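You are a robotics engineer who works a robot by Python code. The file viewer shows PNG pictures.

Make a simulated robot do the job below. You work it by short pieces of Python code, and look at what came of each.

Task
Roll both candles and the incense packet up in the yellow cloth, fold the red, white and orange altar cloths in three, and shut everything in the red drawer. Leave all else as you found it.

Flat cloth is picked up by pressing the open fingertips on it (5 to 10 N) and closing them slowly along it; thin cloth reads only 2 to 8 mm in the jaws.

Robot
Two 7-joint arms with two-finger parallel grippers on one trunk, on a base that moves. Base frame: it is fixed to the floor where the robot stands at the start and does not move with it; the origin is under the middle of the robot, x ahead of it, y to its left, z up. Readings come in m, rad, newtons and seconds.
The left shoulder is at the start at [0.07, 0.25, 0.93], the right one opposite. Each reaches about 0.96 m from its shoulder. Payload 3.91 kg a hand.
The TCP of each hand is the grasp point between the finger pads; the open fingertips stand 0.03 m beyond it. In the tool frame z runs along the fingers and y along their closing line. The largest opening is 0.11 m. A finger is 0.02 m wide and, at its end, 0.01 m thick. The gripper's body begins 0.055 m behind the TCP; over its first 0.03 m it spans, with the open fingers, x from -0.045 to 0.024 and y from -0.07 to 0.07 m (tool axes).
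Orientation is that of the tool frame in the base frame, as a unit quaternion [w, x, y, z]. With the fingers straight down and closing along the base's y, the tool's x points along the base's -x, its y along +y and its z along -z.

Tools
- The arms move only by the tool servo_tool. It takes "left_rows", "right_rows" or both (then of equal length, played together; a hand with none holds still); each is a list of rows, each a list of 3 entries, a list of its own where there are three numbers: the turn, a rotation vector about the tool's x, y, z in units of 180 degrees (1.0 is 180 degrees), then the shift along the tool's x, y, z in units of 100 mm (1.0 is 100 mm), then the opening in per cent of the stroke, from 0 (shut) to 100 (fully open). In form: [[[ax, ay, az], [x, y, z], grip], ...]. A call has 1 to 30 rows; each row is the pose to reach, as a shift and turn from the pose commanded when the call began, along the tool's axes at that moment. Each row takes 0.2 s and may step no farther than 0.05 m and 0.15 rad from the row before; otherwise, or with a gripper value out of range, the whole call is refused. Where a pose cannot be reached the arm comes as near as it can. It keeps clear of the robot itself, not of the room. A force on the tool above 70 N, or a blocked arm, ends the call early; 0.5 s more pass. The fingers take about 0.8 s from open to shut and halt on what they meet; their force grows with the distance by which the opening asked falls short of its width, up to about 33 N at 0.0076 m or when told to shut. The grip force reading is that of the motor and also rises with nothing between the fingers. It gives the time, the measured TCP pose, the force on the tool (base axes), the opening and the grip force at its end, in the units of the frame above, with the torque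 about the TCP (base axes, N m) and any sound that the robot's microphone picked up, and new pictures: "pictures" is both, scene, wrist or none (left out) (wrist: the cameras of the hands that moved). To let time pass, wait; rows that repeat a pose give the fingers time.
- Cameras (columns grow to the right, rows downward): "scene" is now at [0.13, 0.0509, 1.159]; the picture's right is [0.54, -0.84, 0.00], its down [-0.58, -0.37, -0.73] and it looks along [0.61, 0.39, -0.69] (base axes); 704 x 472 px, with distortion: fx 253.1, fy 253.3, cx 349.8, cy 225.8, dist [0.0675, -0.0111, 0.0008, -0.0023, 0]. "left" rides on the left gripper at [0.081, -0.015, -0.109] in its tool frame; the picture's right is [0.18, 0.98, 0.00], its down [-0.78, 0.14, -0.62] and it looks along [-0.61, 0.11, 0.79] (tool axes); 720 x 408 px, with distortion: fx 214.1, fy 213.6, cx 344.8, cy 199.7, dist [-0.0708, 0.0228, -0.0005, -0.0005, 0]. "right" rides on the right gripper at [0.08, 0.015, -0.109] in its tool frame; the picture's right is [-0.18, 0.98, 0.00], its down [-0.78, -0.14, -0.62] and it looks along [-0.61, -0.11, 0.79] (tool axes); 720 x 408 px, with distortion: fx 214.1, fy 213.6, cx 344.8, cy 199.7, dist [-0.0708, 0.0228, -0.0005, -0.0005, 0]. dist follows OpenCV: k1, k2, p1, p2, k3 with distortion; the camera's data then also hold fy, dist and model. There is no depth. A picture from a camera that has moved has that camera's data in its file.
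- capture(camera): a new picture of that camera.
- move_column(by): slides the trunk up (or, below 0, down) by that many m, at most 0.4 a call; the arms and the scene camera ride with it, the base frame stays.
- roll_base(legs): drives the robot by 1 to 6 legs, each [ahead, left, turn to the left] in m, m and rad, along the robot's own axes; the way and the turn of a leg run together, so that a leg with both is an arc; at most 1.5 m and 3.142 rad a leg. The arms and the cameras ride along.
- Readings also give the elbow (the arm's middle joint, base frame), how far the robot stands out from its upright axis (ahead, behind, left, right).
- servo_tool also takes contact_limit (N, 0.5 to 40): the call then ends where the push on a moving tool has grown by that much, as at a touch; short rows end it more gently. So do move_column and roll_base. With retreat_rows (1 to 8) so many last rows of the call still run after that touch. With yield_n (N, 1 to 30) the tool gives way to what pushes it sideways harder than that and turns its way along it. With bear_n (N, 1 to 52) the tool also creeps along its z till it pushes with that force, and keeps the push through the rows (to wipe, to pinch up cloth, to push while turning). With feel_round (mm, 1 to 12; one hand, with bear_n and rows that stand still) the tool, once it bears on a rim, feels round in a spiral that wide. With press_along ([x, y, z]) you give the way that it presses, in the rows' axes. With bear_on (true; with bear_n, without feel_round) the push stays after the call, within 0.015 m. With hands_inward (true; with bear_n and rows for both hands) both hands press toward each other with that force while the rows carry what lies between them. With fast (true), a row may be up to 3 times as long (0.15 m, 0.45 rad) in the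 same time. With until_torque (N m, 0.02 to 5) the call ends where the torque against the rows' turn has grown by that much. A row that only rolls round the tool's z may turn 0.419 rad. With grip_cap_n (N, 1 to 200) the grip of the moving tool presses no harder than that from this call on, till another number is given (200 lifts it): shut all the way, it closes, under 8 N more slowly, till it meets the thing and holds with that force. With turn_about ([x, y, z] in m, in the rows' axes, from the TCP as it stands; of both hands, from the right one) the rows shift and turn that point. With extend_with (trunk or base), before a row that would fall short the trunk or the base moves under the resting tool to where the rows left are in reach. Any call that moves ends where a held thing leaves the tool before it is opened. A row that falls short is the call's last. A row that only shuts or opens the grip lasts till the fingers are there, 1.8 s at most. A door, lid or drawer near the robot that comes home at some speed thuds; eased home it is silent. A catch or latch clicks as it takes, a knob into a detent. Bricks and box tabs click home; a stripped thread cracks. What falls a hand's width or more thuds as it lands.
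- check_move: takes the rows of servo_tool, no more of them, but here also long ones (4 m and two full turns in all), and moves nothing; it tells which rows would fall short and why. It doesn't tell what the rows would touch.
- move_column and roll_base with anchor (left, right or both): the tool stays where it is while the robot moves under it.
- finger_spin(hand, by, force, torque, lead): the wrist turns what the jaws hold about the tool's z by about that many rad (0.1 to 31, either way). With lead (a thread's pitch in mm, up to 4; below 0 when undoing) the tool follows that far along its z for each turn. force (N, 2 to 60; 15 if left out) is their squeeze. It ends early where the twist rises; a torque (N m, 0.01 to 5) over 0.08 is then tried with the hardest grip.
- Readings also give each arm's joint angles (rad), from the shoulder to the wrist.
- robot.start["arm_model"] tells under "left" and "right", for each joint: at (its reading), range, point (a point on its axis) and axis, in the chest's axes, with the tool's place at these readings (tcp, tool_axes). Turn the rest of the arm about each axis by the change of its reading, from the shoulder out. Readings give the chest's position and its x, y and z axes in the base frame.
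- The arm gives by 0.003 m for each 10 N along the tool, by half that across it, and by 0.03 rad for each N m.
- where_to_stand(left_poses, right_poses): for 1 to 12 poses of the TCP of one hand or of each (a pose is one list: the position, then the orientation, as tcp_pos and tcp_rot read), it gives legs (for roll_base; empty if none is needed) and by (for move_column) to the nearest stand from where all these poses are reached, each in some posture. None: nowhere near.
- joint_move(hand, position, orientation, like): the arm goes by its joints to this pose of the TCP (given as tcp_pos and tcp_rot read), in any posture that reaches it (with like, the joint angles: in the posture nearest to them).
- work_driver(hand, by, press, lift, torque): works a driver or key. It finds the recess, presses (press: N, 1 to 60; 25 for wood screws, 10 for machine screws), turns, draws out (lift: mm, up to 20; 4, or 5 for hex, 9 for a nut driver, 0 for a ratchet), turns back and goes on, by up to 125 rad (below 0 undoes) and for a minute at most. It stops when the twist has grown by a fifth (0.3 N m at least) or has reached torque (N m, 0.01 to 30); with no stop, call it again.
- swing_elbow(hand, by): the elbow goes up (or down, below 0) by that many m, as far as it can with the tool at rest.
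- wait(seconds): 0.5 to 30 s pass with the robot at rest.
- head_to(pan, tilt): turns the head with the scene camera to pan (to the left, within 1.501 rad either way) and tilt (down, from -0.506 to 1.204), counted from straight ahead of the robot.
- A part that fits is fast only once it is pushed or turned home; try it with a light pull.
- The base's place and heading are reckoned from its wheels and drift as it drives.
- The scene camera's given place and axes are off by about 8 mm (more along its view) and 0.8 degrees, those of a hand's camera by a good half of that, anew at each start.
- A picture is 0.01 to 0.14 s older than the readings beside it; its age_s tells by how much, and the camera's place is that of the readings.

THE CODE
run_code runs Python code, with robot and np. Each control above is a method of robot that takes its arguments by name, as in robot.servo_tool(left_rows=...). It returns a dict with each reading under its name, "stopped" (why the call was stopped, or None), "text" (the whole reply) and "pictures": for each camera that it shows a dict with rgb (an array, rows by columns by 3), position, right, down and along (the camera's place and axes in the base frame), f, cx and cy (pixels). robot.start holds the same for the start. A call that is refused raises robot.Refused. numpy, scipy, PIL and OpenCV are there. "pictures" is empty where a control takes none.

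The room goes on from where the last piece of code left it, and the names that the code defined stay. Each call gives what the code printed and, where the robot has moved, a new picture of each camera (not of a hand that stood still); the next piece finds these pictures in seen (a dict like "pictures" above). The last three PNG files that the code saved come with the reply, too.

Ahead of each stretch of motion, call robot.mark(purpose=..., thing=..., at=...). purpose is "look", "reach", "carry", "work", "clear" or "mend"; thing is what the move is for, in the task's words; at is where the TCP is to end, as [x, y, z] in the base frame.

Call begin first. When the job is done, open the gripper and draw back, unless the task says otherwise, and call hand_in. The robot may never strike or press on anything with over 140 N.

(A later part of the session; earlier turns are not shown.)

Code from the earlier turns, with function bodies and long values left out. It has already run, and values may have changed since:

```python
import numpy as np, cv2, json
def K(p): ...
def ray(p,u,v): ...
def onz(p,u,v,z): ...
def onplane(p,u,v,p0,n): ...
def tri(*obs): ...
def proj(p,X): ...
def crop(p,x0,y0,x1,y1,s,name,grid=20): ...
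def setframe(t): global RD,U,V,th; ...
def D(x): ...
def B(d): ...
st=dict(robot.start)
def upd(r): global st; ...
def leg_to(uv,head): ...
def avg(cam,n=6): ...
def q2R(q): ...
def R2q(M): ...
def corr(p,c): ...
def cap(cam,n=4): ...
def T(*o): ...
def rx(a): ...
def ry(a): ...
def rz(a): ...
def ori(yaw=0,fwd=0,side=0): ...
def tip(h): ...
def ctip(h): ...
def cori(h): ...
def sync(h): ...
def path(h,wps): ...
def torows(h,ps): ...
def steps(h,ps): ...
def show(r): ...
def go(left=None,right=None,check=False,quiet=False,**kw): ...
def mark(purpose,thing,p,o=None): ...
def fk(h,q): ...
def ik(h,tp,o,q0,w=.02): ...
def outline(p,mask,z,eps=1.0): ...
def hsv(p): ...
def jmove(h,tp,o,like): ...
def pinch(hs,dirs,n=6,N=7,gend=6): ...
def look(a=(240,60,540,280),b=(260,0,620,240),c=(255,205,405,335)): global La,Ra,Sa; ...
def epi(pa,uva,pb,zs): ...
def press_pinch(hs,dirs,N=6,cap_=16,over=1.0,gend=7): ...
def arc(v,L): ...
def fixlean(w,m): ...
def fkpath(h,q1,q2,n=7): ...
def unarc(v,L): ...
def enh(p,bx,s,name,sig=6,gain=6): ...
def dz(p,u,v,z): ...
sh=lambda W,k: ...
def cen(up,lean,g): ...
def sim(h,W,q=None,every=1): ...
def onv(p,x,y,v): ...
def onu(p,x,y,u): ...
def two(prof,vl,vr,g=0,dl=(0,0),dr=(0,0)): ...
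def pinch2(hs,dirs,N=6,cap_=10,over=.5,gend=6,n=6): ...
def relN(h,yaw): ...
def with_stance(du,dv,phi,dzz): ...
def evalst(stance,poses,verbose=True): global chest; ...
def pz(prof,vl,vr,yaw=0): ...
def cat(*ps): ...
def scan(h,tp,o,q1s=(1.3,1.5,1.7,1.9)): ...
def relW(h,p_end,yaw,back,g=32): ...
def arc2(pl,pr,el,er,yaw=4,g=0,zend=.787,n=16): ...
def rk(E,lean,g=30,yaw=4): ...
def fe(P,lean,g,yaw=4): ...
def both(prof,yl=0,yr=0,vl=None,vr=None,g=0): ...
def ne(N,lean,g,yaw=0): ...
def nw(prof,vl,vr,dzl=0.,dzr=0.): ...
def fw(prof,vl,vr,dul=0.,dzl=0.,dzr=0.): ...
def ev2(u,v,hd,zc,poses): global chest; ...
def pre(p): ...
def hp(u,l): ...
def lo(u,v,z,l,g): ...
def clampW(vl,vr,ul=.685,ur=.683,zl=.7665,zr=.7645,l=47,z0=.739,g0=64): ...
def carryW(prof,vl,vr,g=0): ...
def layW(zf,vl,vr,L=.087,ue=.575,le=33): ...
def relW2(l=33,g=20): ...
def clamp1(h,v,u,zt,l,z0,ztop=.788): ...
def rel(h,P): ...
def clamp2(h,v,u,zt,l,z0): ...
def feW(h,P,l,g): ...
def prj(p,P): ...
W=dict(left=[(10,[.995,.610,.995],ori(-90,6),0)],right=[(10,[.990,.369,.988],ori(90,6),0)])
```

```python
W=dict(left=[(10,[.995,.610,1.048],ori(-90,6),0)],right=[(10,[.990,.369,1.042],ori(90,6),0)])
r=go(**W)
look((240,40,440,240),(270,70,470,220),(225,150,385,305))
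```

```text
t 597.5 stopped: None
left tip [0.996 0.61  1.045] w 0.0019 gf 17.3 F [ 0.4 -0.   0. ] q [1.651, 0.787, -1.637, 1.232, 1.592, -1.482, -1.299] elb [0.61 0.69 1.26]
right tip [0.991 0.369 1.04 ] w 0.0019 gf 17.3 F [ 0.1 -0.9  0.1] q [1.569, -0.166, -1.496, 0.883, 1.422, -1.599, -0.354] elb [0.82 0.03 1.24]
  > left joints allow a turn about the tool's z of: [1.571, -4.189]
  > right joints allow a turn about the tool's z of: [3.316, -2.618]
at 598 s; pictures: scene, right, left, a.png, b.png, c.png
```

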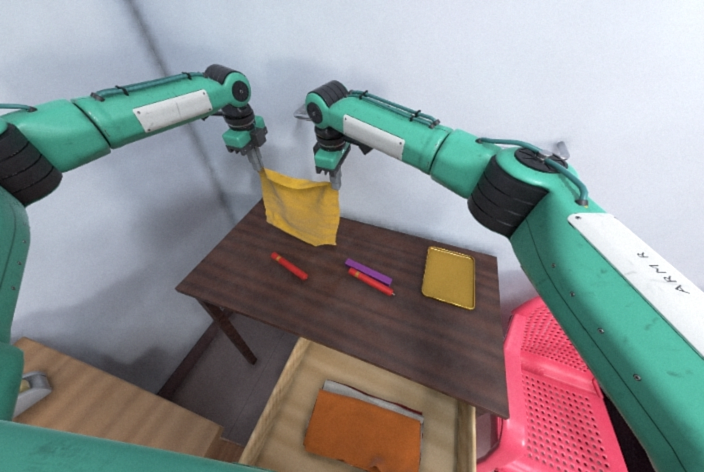

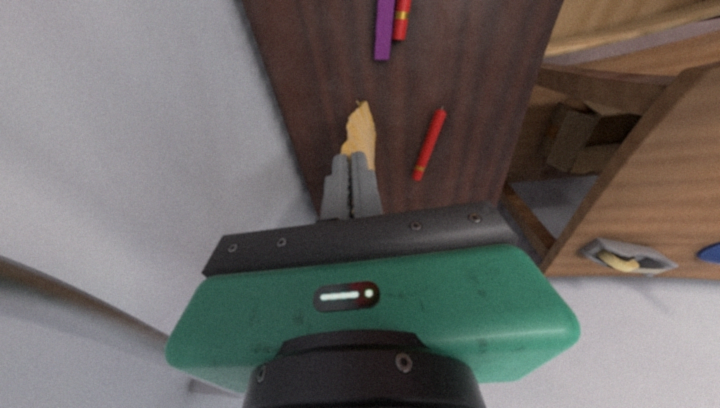

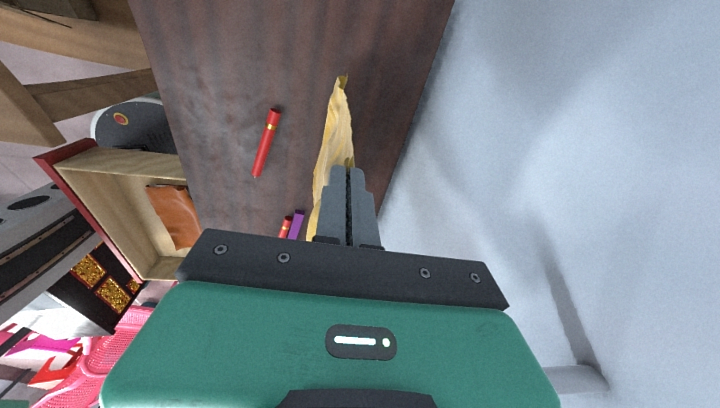

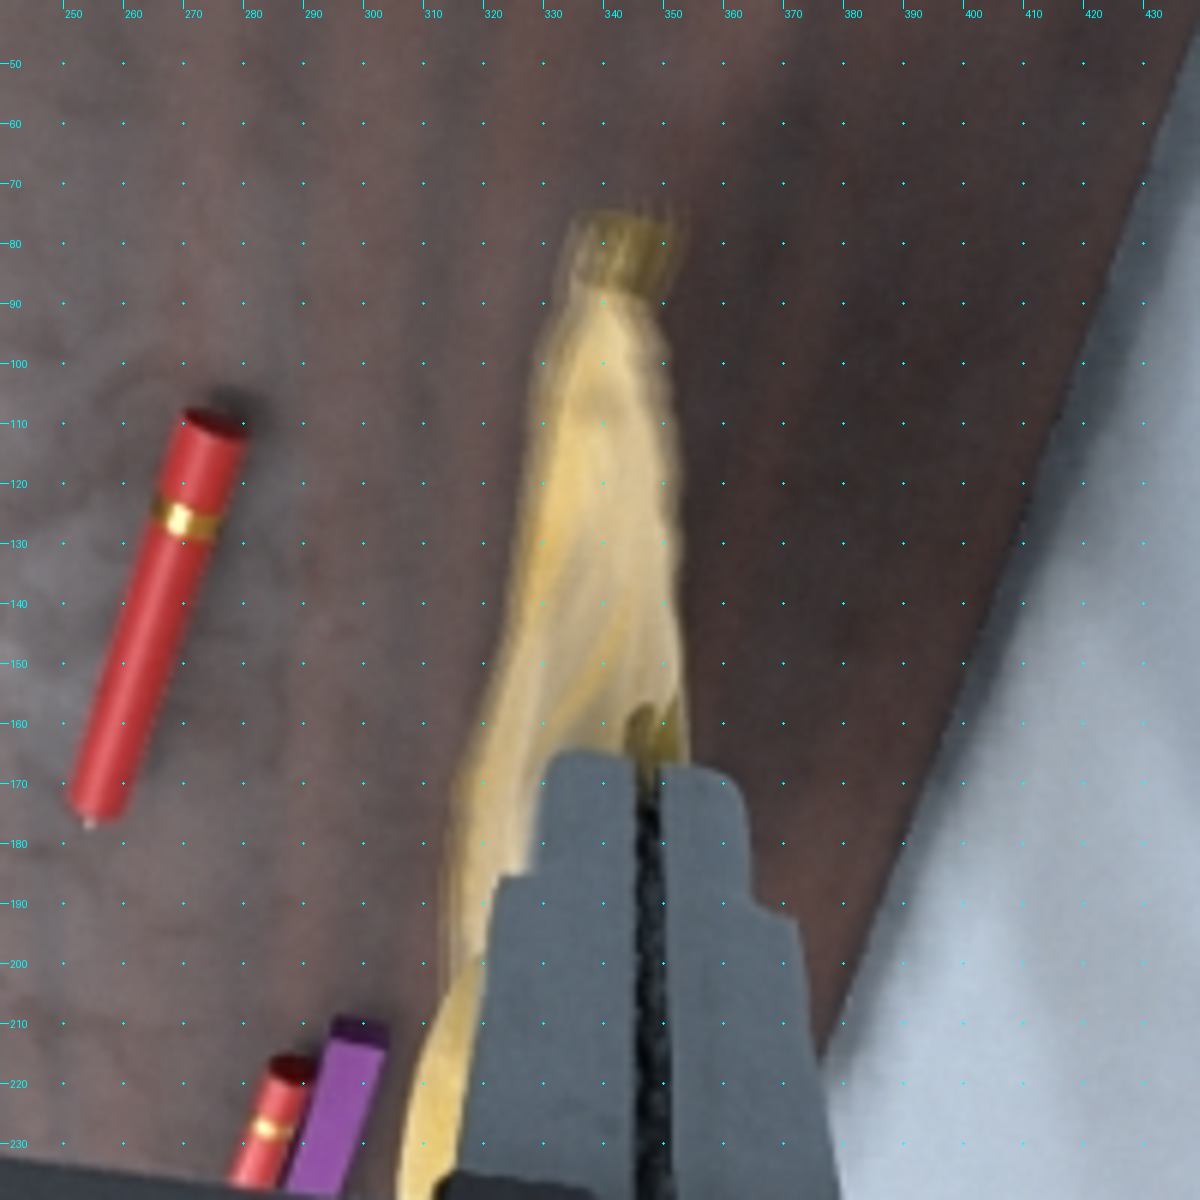

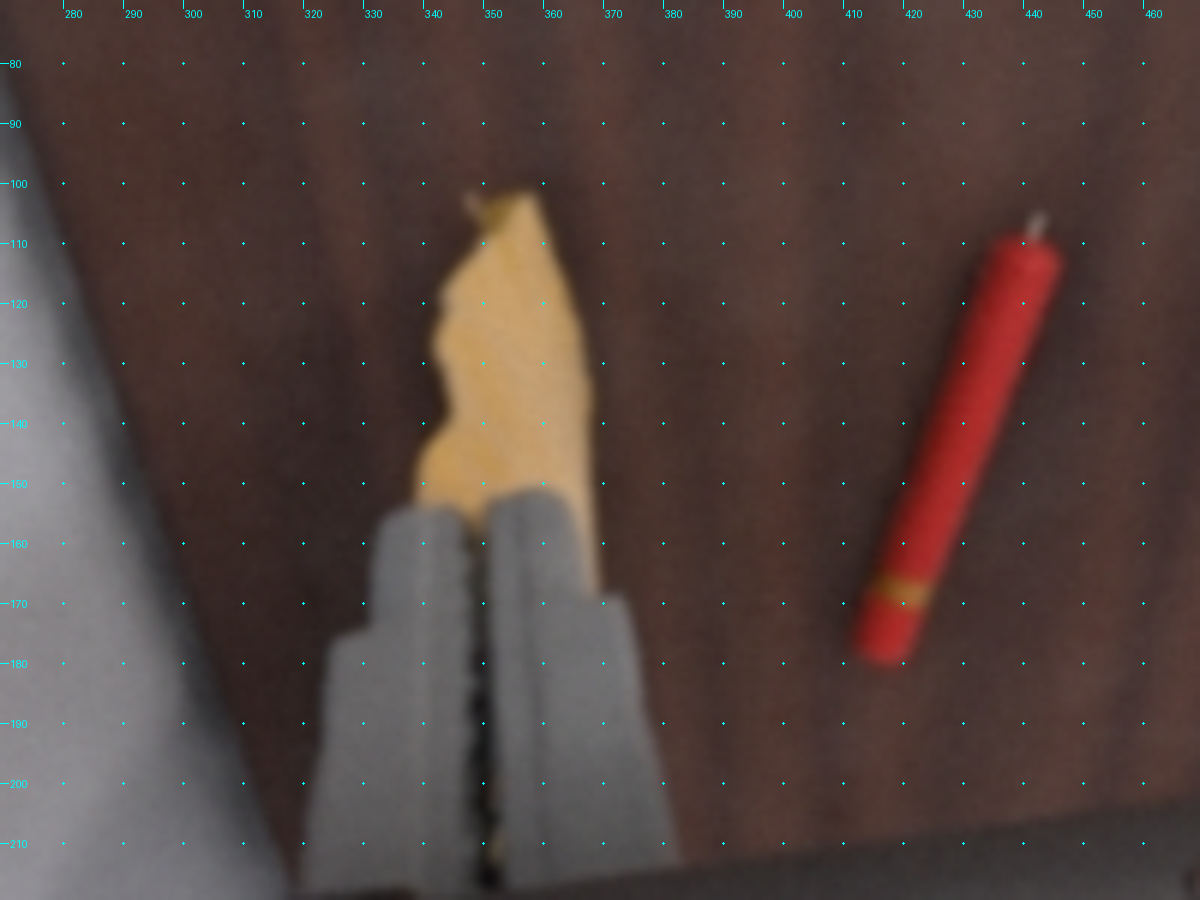

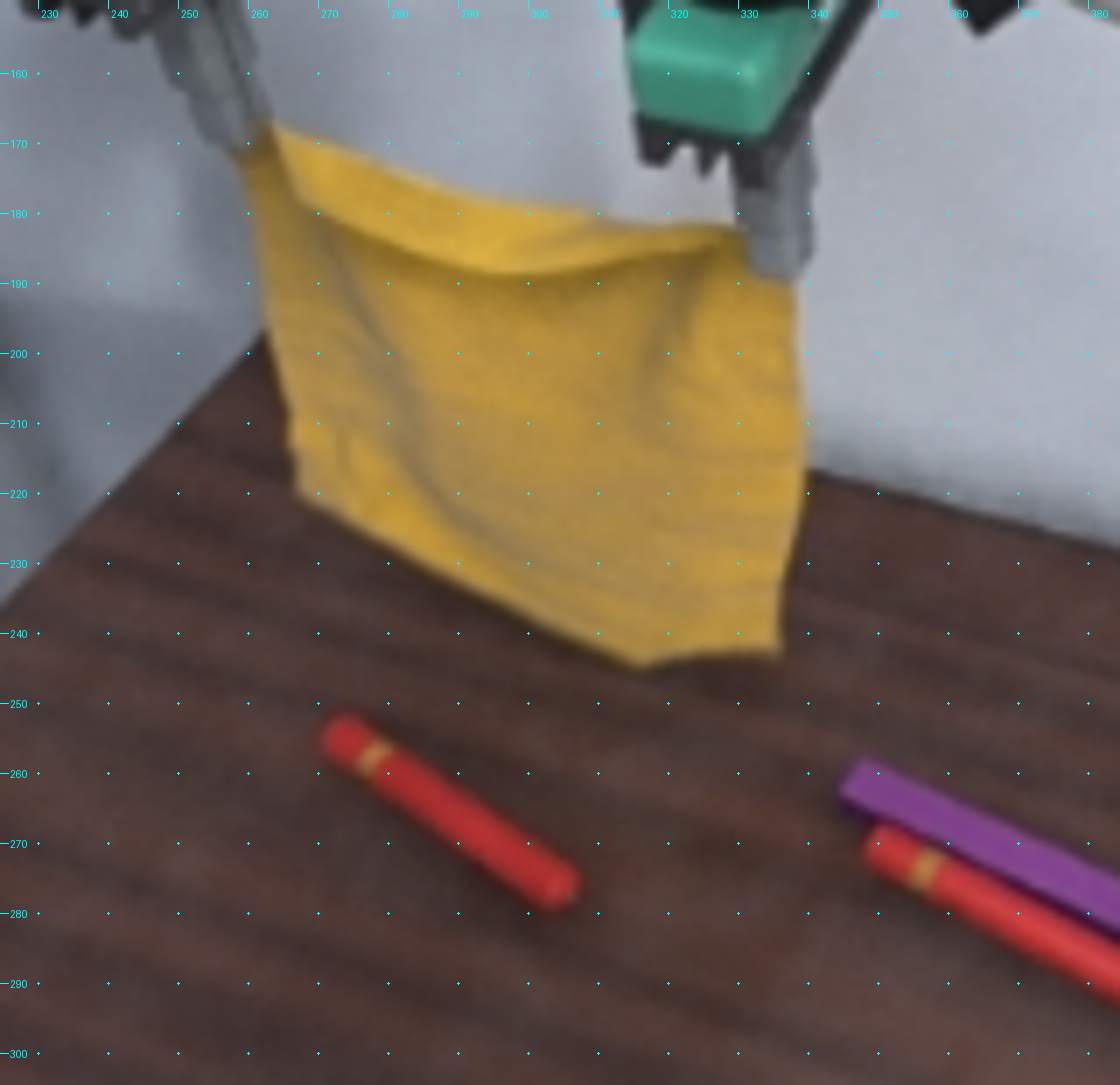

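```python
La=cap('left',8);Ra=cap('right',8);Sa=cap('scene',8)
crop(La,305,60,385,140,12,'a.png',5)
crop(Ra,320,85,400,165,12,'b.png',5)
enh(Sa,(250,160,350,255),11,'c.png',sig=6,gain=5)
for p in ((260,173),(267,220),(290,232),(316,244),(336,243),(339,215),(338,190),(298,189),(298,179)): print(p,onu(Sa,*p,.995))
print('candle2',dz(La,275,110,.77),dz(La,255,175,.77),dz(Ra,440,111,.77),dz(Ra,416,178,.77),dz(Sa,273,254,.77),dz(Sa,305,277,.77))
```

```text
(260, 173) [0.995 0.61  1.027]
(267, 220) [0.995 0.639 0.823]
(290, 232) [0.995 0.554 0.792]
(316, 244) [0.995 0.456 0.765]
(336, 243) [0.995 0.378 0.802]
(339, 215) [0.995 0.365 0.937]
(338, 190) [0.995 0.366 1.031]
(298, 189) [0.995 0.491 1.001]
(298, 179) [0.995 0.486 1.037]
candle2 [0.903 0.569 0.77 ] [0.859 0.424 0.77 ] [0.853 0.432 0.77 ] [0.896 0.575 0.77 ] [0.903 0.572 0.77 ] [0.857 0.43  0.77 ]
at 601 s; pictures: a.png, b.png, c.png
```

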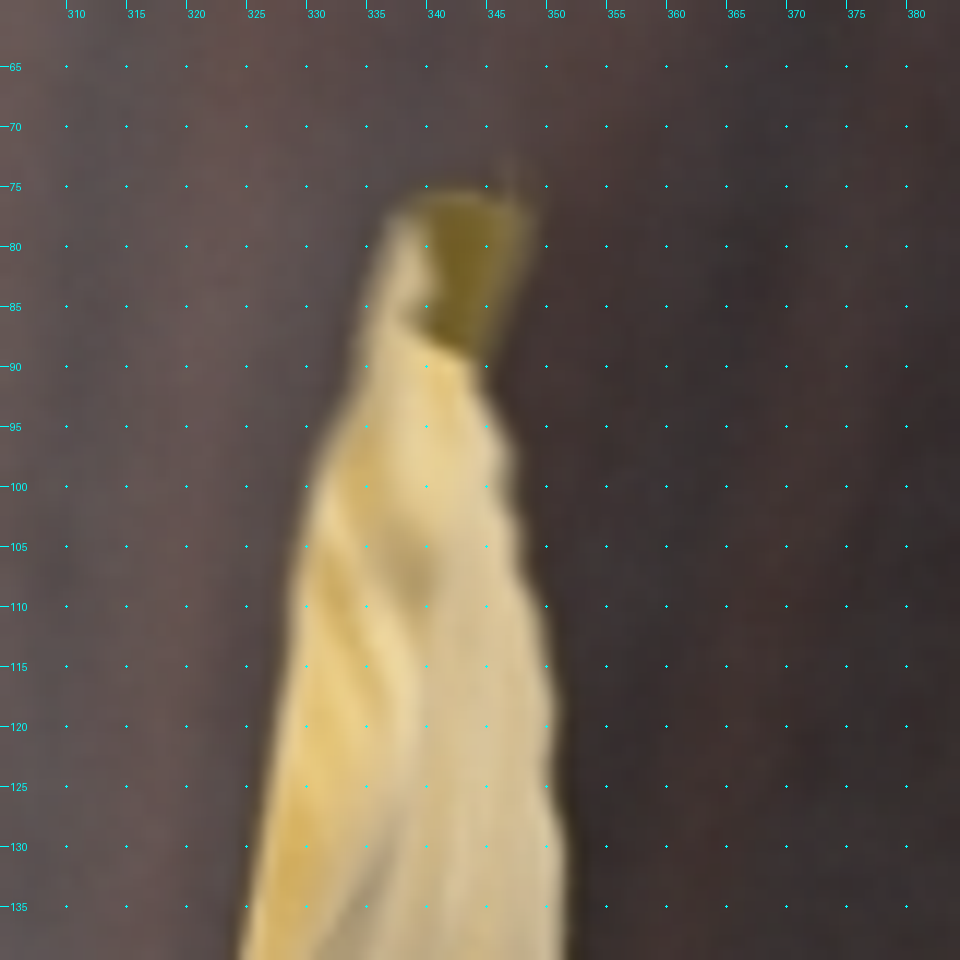

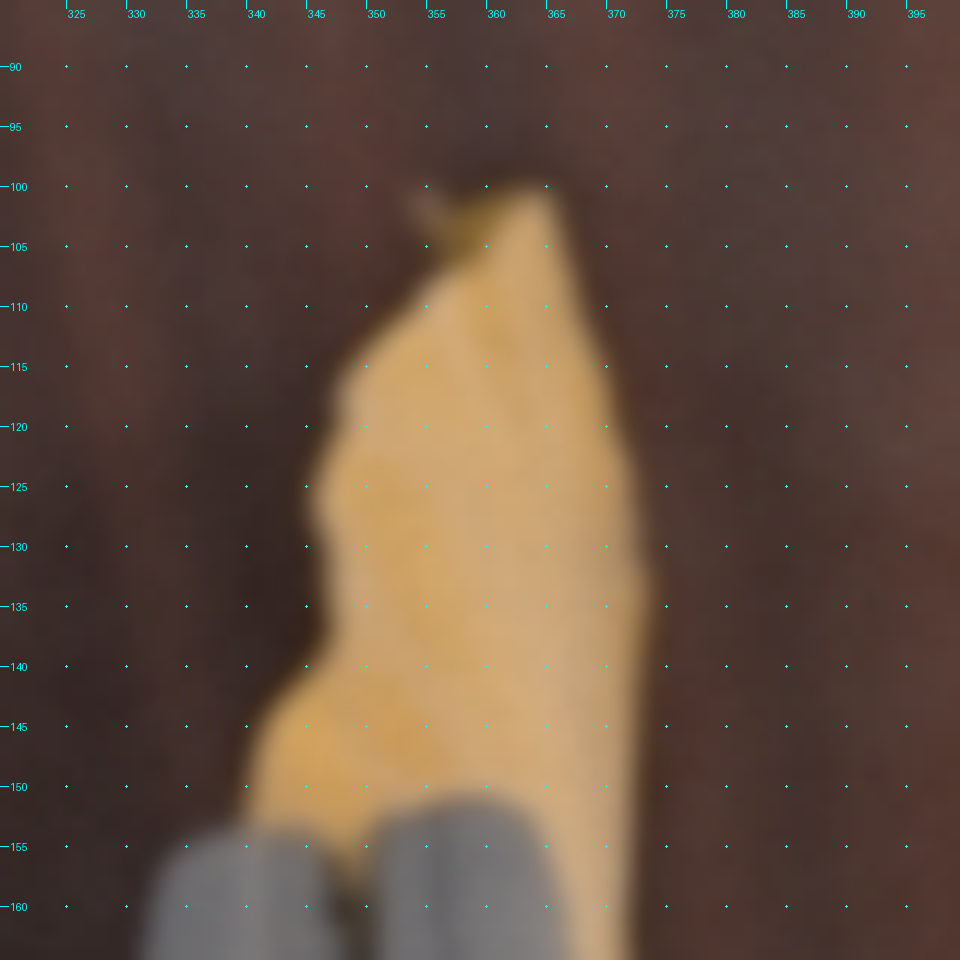

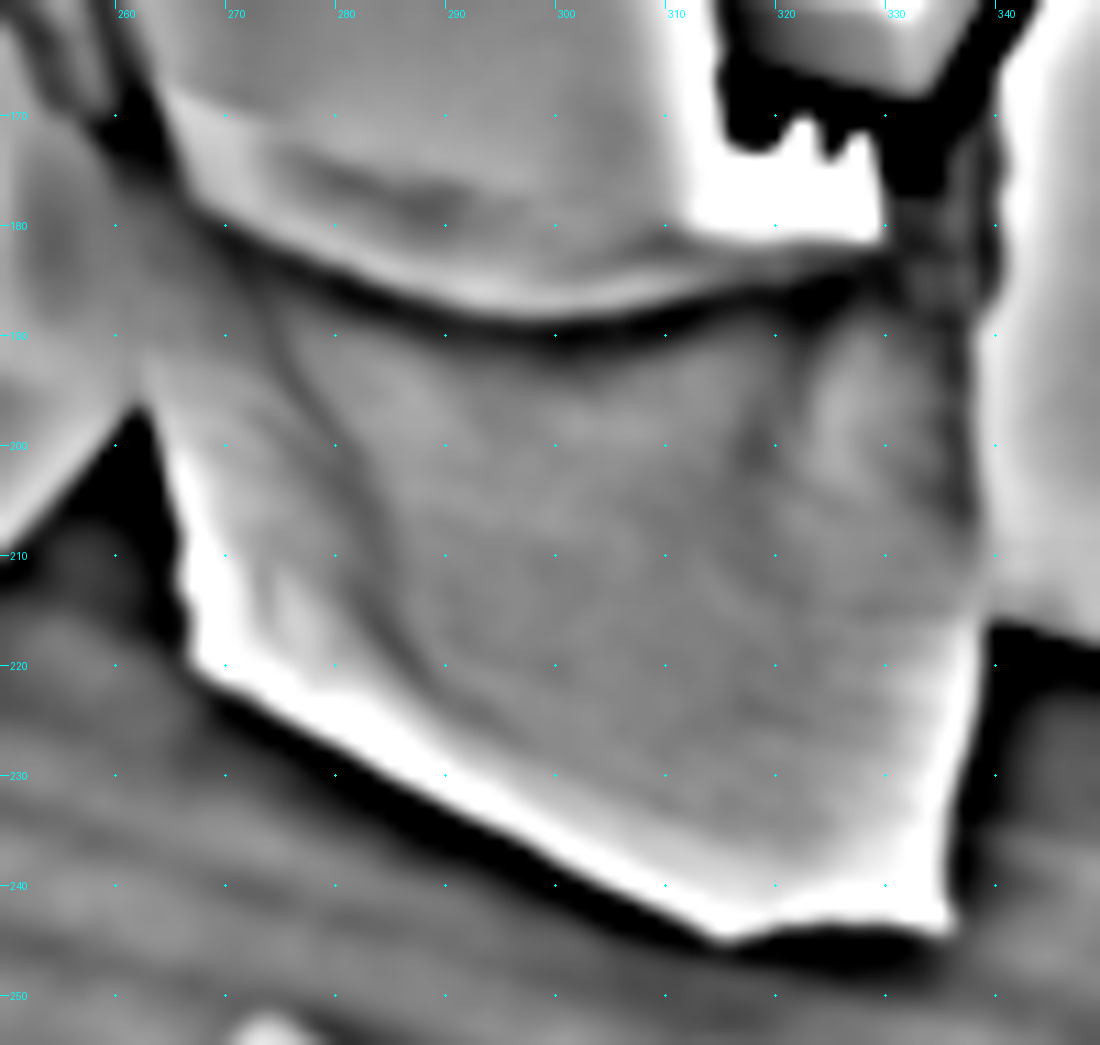

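```python
A=pz([(.70,1.02,0),(.945,.772,0),(.71,.762,0),(.80,.87,0)],.116,-.125)
Bp=dict(left=[((.88,.50,.765),rz(-17)@ori(-90,0)),((.94,.25,.765),rz(-12)@ori(-90,0)),((.80,.0,.77),ori(-90,0))],right=[((.907,.24,.765),rz(-12)@ori(90,0)),((.94,.25,.765),rz(-12)@ori(90,0)),((.80,.0,.77),ori(90,0))])
C=pz([(.60,.84,0),(.50,.76,0),(.457,.70,0),(.50,.657,0)],.255,.035)
Dd=dict(left=[hp(.365,30),hp(.5,45),hp(.667,70)])
for u,v,hd,zc in ((.22,.09,8,1.241),(.22,.06,3,1.241),(.25,.08,5,1.241),(.19,.08,5,1.241)):
    print(u,v,hd,zc)
    for P in (A,Bp,C,Dd): ev2(u,v,hd,zc,P)
```

```text
0.22 0.09 8 1.241
   l (1.4 0.2 1.8 -1.8|1.17) (1.2 -0.3 0.3 -1.3|1.10) (1.1 0.2 1.6 -1.4|1.04) (1.2 0.1 1.4 -1.6|1.10)
   r (1.4 1.1 2.2 -1.6|1.22) (1.1 0.7 1.2 -1.3|1.09) (1.1 1.0 2.0 -1.2|1.13) (1.2 1.0 1.9 -1.4|1.16)
   l (1.1 0.6 1.0 -1.3|1.09) (1.1 0.1 0.7 -1.3|1.08) (1.1 -0.2 1.0 -1.4|1.05)
   r (1.1 -0.1 0.7 -1.4|1.07) (1.2 -0.3 0.2 -1.3|1.10) (1.1 0.6 1.6 -1.3|1.09)
   l (1.2 0.6 2.2 -1.5|1.11) (1.0 0.7 2.3 -1.4|1.06) (0.9 0.7 2.2 -1.3|1.02) (0.9 0.6 2.0 -1.2|1.02)
   r (1.1 0.7 2.2 -1.5|1.09) (0.9 0.6 2.3 -1.5|1.02) (0.7 0.6 2.2 -1.5|0.98) (0.8 0.6 2.0 -1.3|0.98)
   l (0.5 0.3 2.1 -1.8|0.90) (0.7 0.3 1.9 -1.7|0.93) (0.8 0.2 1.6 -1.6|0.96)
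0.22 0.06 3 1.241
   l (1.4 0.4 2.0 -1.7|1.18) (1.1 0.0 0.7 -1.4|1.08) (1.1 0.4 1.7 -1.4|1.06) (1.2 0.3 1.6 -1.5|1.11)
   r (1.4 0.9 2.2 -1.7|1.21) (1.1 0.5 1.0 -1.3|1.08) (1.1 0.8 1.9 -1.3|1.11) (1.2 0.8 1.8 -1.5|1.14)
   l (1.1 0.8 1.1 -1.3|1.10) (1.1 0.3 0.9 -1.3|1.08) (1.1 0.0 1.2 -1.4|1.05)
   r (1.2 -0.4 0.4 -1.2|1.10!) (1.2 -0.4 0.3 -1.2|1.10!) (1.1 0.5 1.5 -1.4|1.07)
   l (1.2 0.8 2.2 -1.4|1.13) (1.0 0.8 2.3 -1.3|1.08) (0.9 0.8 2.2 -1.3|1.04) (0.9 0.8 2.1 -1.2|1.04)
   r (1.1 0.5 2.1 -1.6|1.08) (0.9 0.4 2.2 -1.5|1.01) (0.8 0.4 2.1 -1.5|0.97) (0.8 0.4 1.9 -1.4|0.97)
   l (0.5 0.4 2.1 -1.8|0.91) (0.7 0.4 2.0 -1.7|0.94) (0.8 0.3 1.7 -1.6|0.97)
0.25 0.08 5 1.241
   l (1.4 0.3 2.0 -1.8|1.17) (1.1 -0.0 0.8 -1.4|1.07) (1.0 0.3 1.7 -1.4|1.05) (1.2 0.3 1.6 -1.6|1.10)
   r (1.4 1.1 2.3 -1.6|1.21) (1.1 0.6 1.2 -1.3|1.09) (1.1 0.9 2.0 -1.2|1.12) (1.2 0.9 1.9 -1.4|1.15)
   l (1.1 0.8 1.2 -1.3|1.10) (1.1 0.3 1.0 -1.3|1.07) (1.1 -0.0 1.2 -1.4|1.04)
   r (1.1 -0.2 0.7 -1.4|1.06) (1.1 -0.3 0.3 -1.3|1.09) (1.1 0.6 1.7 -1.3|1.08)
   l (1.2 0.7 2.3 -1.5|1.11) (1.0 0.7 2.3 -1.4|1.06) (0.8 0.7 2.3 -1.3|1.02) (0.8 0.7 2.1 -1.2|1.02)
   r (1.1 0.6 2.3 -1.6|1.08) (0.8 0.5 2.3 -1.6|1.00) (0.7 0.5 2.2 -1.5|0.96) (0.7 0.5 2.0 -1.4|0.97)
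   l (0.5 0.3 2.1 -1.8|0.89) (0.6 0.3 2.0 -1.7|0.92) (0.8 0.2 1.7 -1.7|0.95)
0.19 0.08 5 1.241
   l (1.4 0.3 1.8 -1.8|1.17) (1.2 -0.3 0.1 -1.3|1.11!) (1.1 0.3 1.5 -1.4|1.05) (1.2 0.2 1.4 -1.6|1.10)
   r (1.4 1.0 2.1 -1.7|1.21) (1.1 0.5 0.9 -1.3|1.09) (1.1 0.9 1.8 -1.2|1.11) (1.2 0.8 1.7 -1.4|1.14)
   l (1.1 0.6 0.9 -1.3|1.09) (1.2 0.1 0.6 -1.3|1.08) (1.1 -0.1 1.0 -1.4|1.06)
   r (1.2 -0.4 0.2 -1.2|1.10!) (1.2 -0.4 0.2 -1.2|1.11!) (1.1 0.5 1.5 -1.4|1.08)
   l (1.2 0.7 2.1 -1.4|1.12) (1.0 0.7 2.2 -1.4|1.07) (0.9 0.7 2.2 -1.3|1.04) (0.9 0.7 2.0 -1.2|1.03)
   r (1.1 0.6 2.1 -1.5|1.09) (0.9 0.5 2.2 -1.5|1.03) (0.8 0.5 2.1 -1.4|0.99) (0.8 0.5 2.0 -1.3|0.99)
   l (0.6 0.3 2.1 -1.7|0.91) (0.7 0.3 1.9 -1.6|0.94) (0.8 0.2 1.6 -1.5|0.97)
at 601 s; pictures: none, as the robot has not moved
```

```python
mark('mend','yellow cloth: spread it at the right front of the desk',[.945,.116,.772],ori(-90,0))
yaw=4.8
W=dict(left=[(3,[.985,.59,1.068],ori(-90,5),0),(20,[.785,.183,1.058],rz(yaw)@ori(-90,0),0)],right=[(3,[.982,.349,1.064],ori(90,5),0),(20,[.803,-.057,1.055],rz(yaw)@ori(90,0),0)])
go(**W,check=True)
for h in W: sim(h,W[h],every=10)
```

```text
left steps 0.038 0.007
right steps 0.037 0.007
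every row is in reach
l 10 [0.9   0.417 1.064] [ 1.698  0.741 -1.631  1.736  1.628 -1.546 -0.715] 0.0 elb [0.622 0.674 1.279] wr [0.889 0.417 1.284]
l 20 [0.785 0.183 1.058] [ 1.706  0.337 -1.61   1.961  1.689 -1.528 -0.04 ] 0.0 elb [0.72  0.547 1.292] wr [0.785 0.183 1.278]
r 10 [0.907 0.177 1.061] [ 1.547  0.385 -1.438  1.7    1.512 -1.691 -0.127] 0.0 elb [ 0.844 -0.187  1.234] wr [0.896 0.177 1.28 ]
r 20 [ 0.803 -0.057  1.055] [ 1.497  1.042 -1.377  2.273  1.625 -1.694 -0.253] 0.0 elb [ 0.722 -0.415  1.228] wr [ 0.803 -0.057  1.275]
at 601 s; pictures: scene
```

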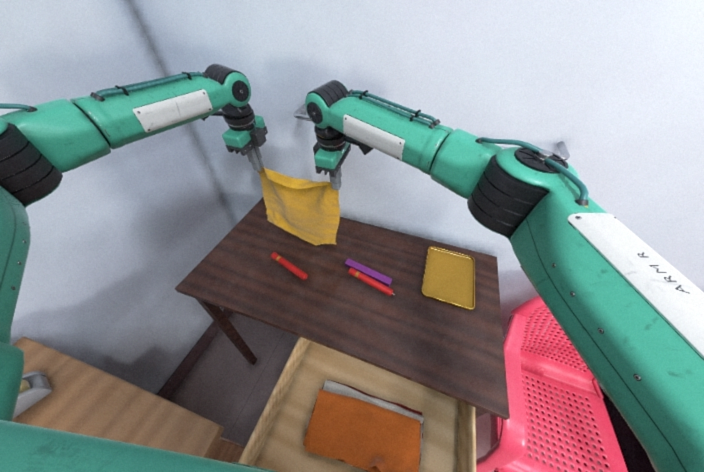

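```python
r=go(**W,quiet=True);show(r)
if not r['stopped']:
    r=upd(robot.roll_base(legs=[leg_to((.25,.08),0.2987+np.radians(5))]))
    sync('left');sync('right');show(r)
    c0=D(list(st['robot x, y, heading'][:2])+[0]);h0=np.degrees(st['robot x, y, heading'][2]-.2987);print(c0,h0)
look((240,40,440,240),(270,40,470,220),None)
```

```text
t 606.2 stopped: None
left tip [0.785 0.183 1.056] w 0.0019 gf 17.2 F [ 0.7 -0.2  0.3] q [1.714, 0.339, -1.616, 1.967, 1.693, -1.522, -0.042] elb [0.72 0.55 1.29]
right tip [ 0.802 -0.057  1.055] w 0.0019 gf 16.9 F [-0.1 -0.4  0.1] q [1.496, 1.037, -1.367, 2.276, 1.632, -1.703, -0.237] elb [ 0.72 -0.42  1.23]
  > left joints allow a turn about the tool's z of: [2.967, -3.84]
  > right joints allow a turn about the tool's z of: [3.142, -2.618]
t 607.9 stopped: None
left tip [0.705 0.116 1.055] w 0.0019 gf 17.0 F [ 1.  -0.1  0.2] q [1.712, 0.339, -1.618, 1.963, 1.695, -1.524, -0.038] elb [0.67 0.48 1.29]
right tip [ 0.702 -0.123  1.055] w 0.0019 gf 17.4 F [-0.1 -0.3 -0.3] q [1.496, 1.035, -1.367, 2.274, 1.632, -1.703, -0.237] elb [ 0.59 -0.47  1.23]
[0.245 0.085 0.   ] 5.173808890031333
at 609 s; pictures: scene, right, left, a.png, b.png
```

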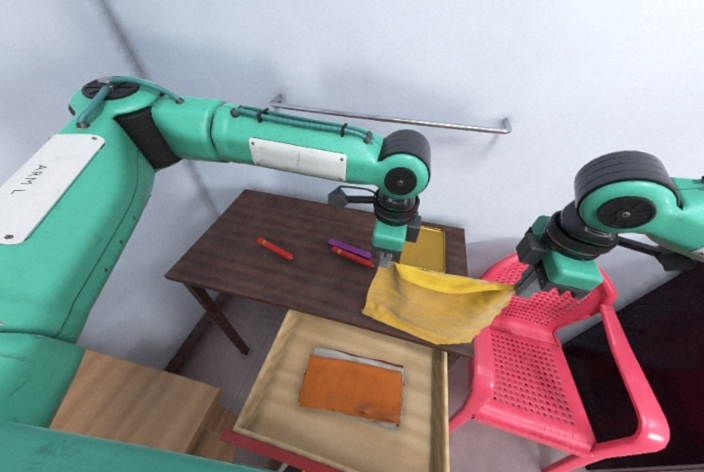

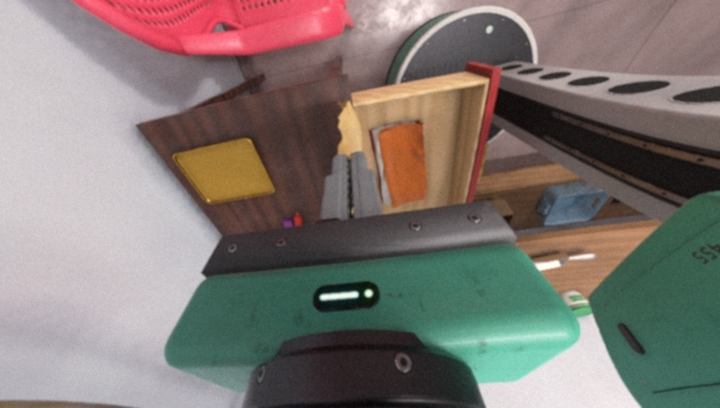

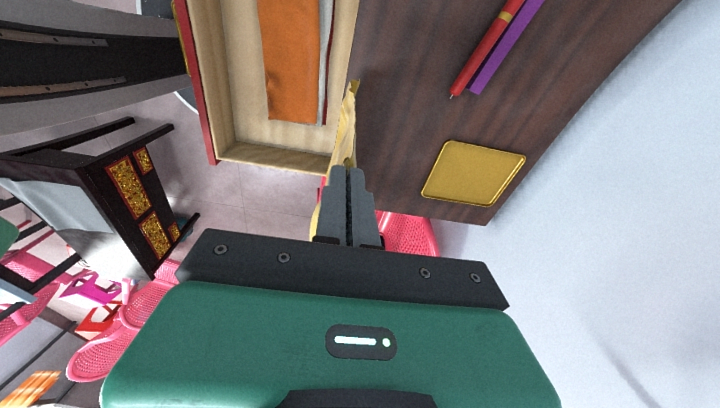

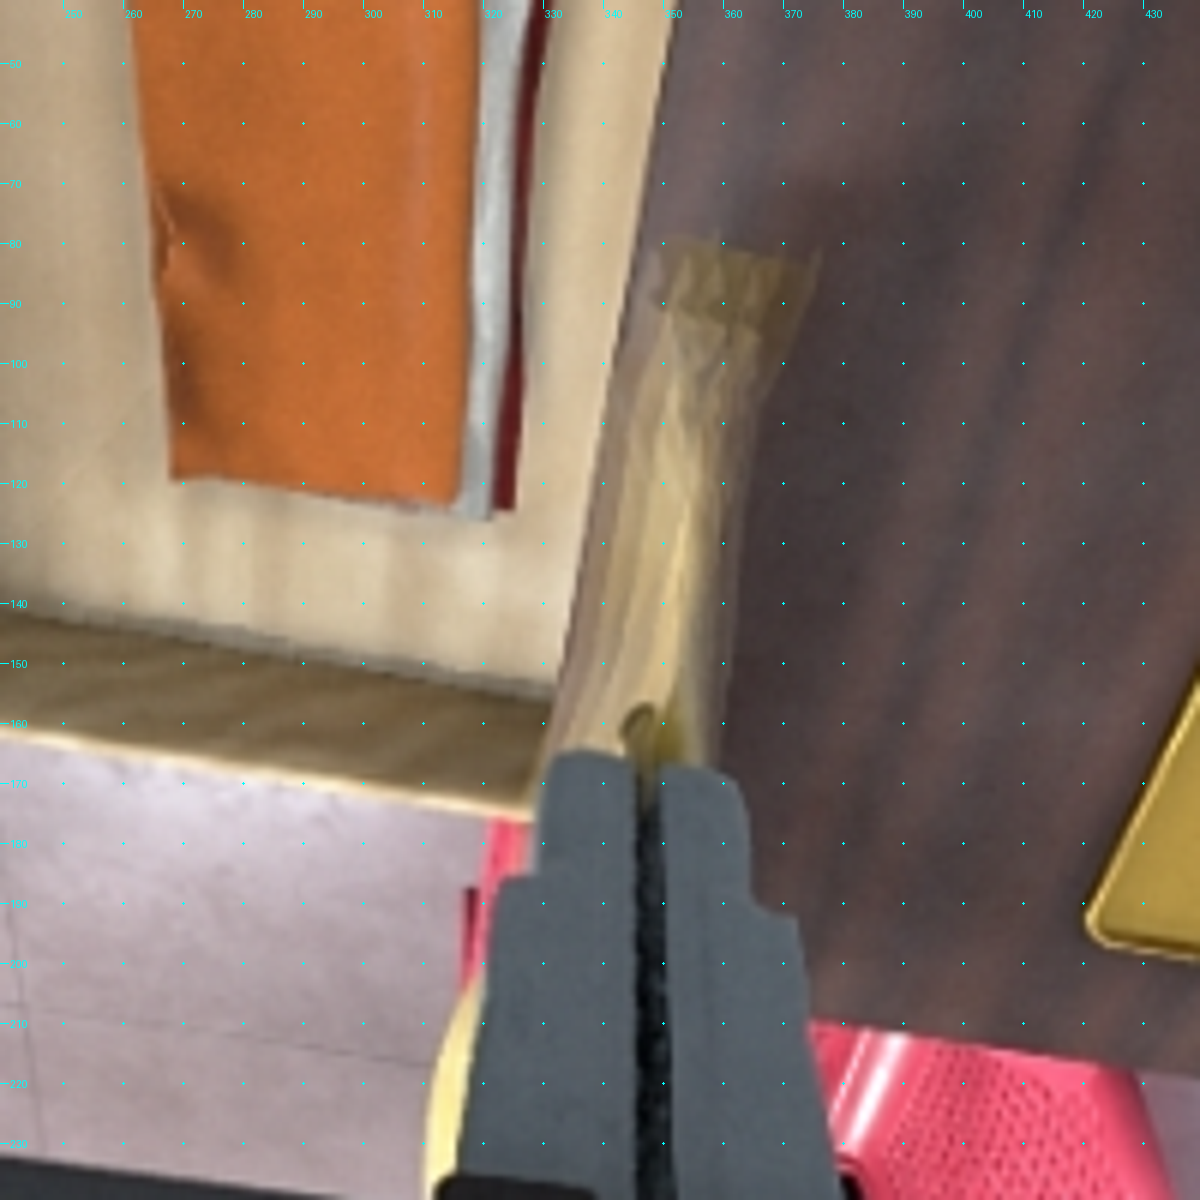

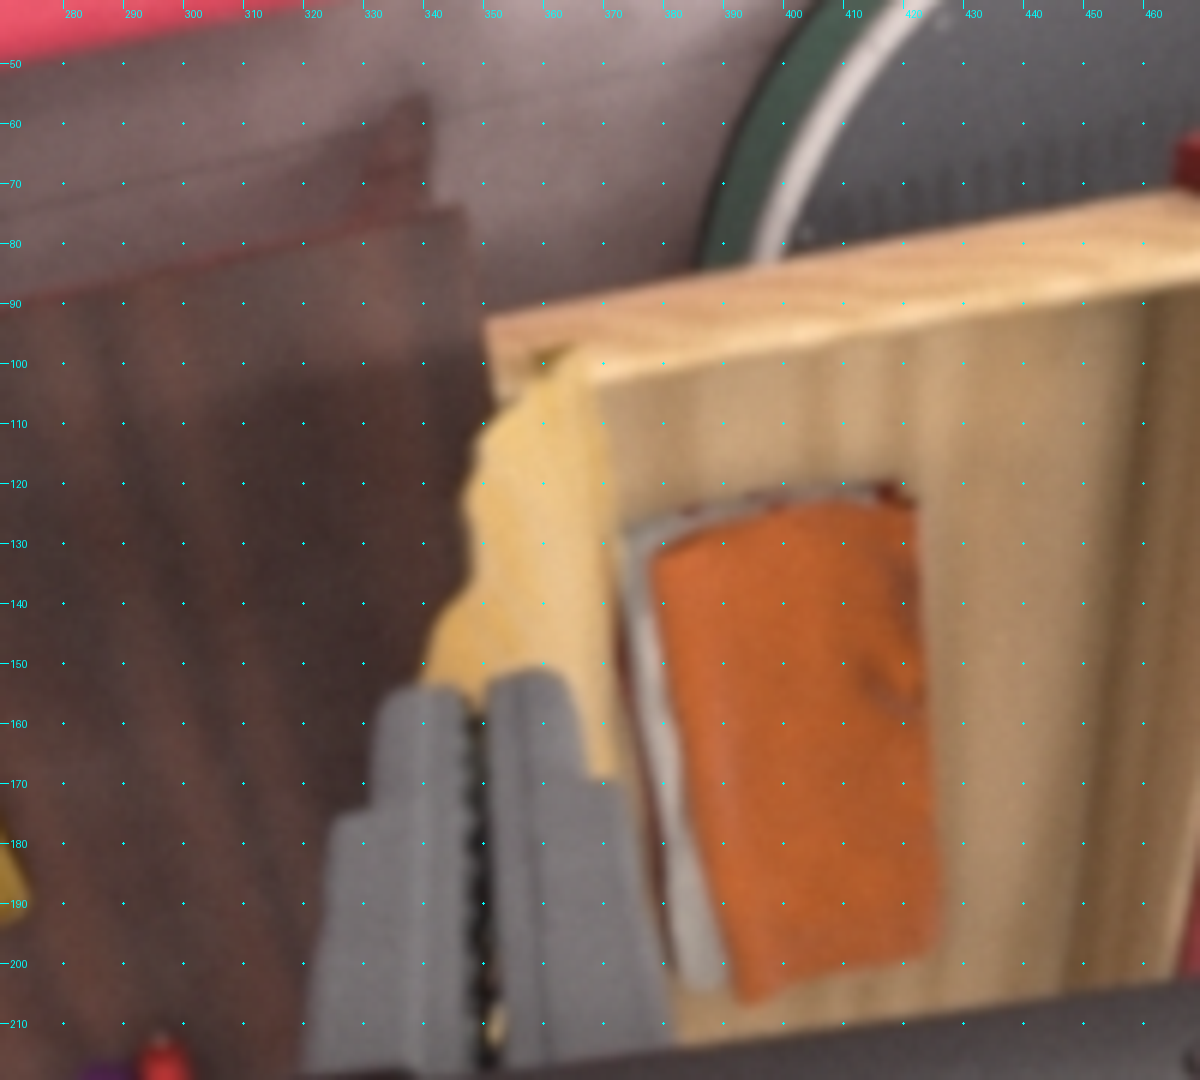

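```python
print('desk corner',dz(Ra,347,74,.76),'edge L',dz(La,350,50,.76),dz(La,332,155,.76),'right edge',dz(La,400,214,.76))
print('tray',[dz(La,*p,.77) for p in((421,194),(446,141))],'wick',dz(La,450,98,.77))
print('drawer R wall in',dz(Ra,400,98,.729),dz(Ra,400,84,.729))
prof=[(3,.706,1.022),(6,.728,.985),(11,.80,.912),(16,.875,.838),(20,.922,.793),(23,.940,.779)]
W=dict(left=[(k,[u+.004,.116,z+.003],ori(-90,0),0) for k,u,z in prof],right=[(k,[u,-.123,z],ori(90,0),0) for k,u,z in prof])
go(**W,check=True)
```

```text
desk corner [ 0.695 -0.143  0.76 ] edge L [0.701 0.189 0.76 ] [ 0.699 -0.01   0.76 ] right edge [ 0.904 -0.147  0.76 ]
tray [array([ 0.928, -0.067,  0.77 ]), array([0.927, 0.071, 0.77 ])] wick [0.897 0.151 0.77 ]
drawer R wall in [ 0.595 -0.075  0.729] [ 0.594 -0.102  0.729]
left steps 0.022 0.002
right steps 0.022 0.003
every row is in reach
at 610 s; pictures: scene
```

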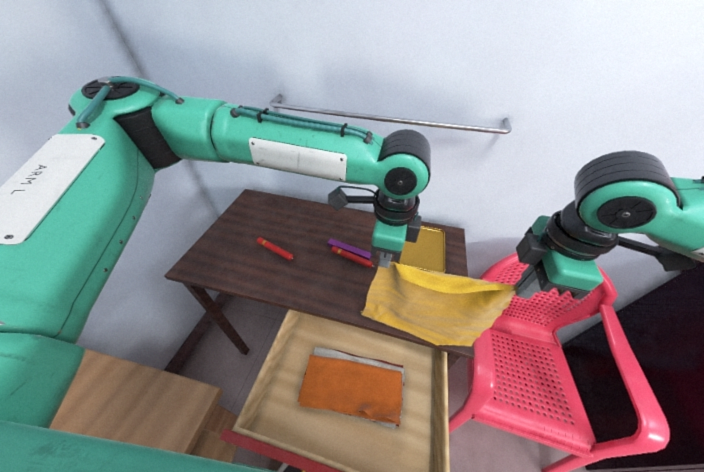

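```python
prof=[(3,.718,1.022),(6,.740,.985),(11,.812,.912),(16,.887,.838),(20,.932,.794),(23,.950,.781)]
W=dict(left=[(k,[u+.004,.116,z+.003],ori(-90,0),0) for k,u,z in prof],right=[(k,[u,-.123,z],ori(90,0),0) for k,u,z in prof])
r=go(**W)
look((60,60,420,280),(280,40,660,240),(350,230,490,360))
```

```text
t 615.5 stopped: None
left tip [0.954 0.116 0.784] w 0.0019 gf 16.8 F [ 0.7 -0.2  0.3] q [1.293, -0.021, -1.761, 0.791, 1.492, -1.241, -0.806] elb [0.68 0.34 1.13]
right tip [ 0.95  -0.123  0.782] w 0.0019 gf 16.8 F [-0.3 -1.1  0.2] q [1.175, 0.62, -1.522, 1.246, 1.314, -1.297, -0.824] elb [ 0.67 -0.35  1.11]
  > left joints allow a turn about the tool's z of: [2.094, -3.84]
  > right joints allow a turn about the tool's z of: [3.84, -2.094]
at 615 s; pictures: scene, right, left, a.png, b.png, c.png
```

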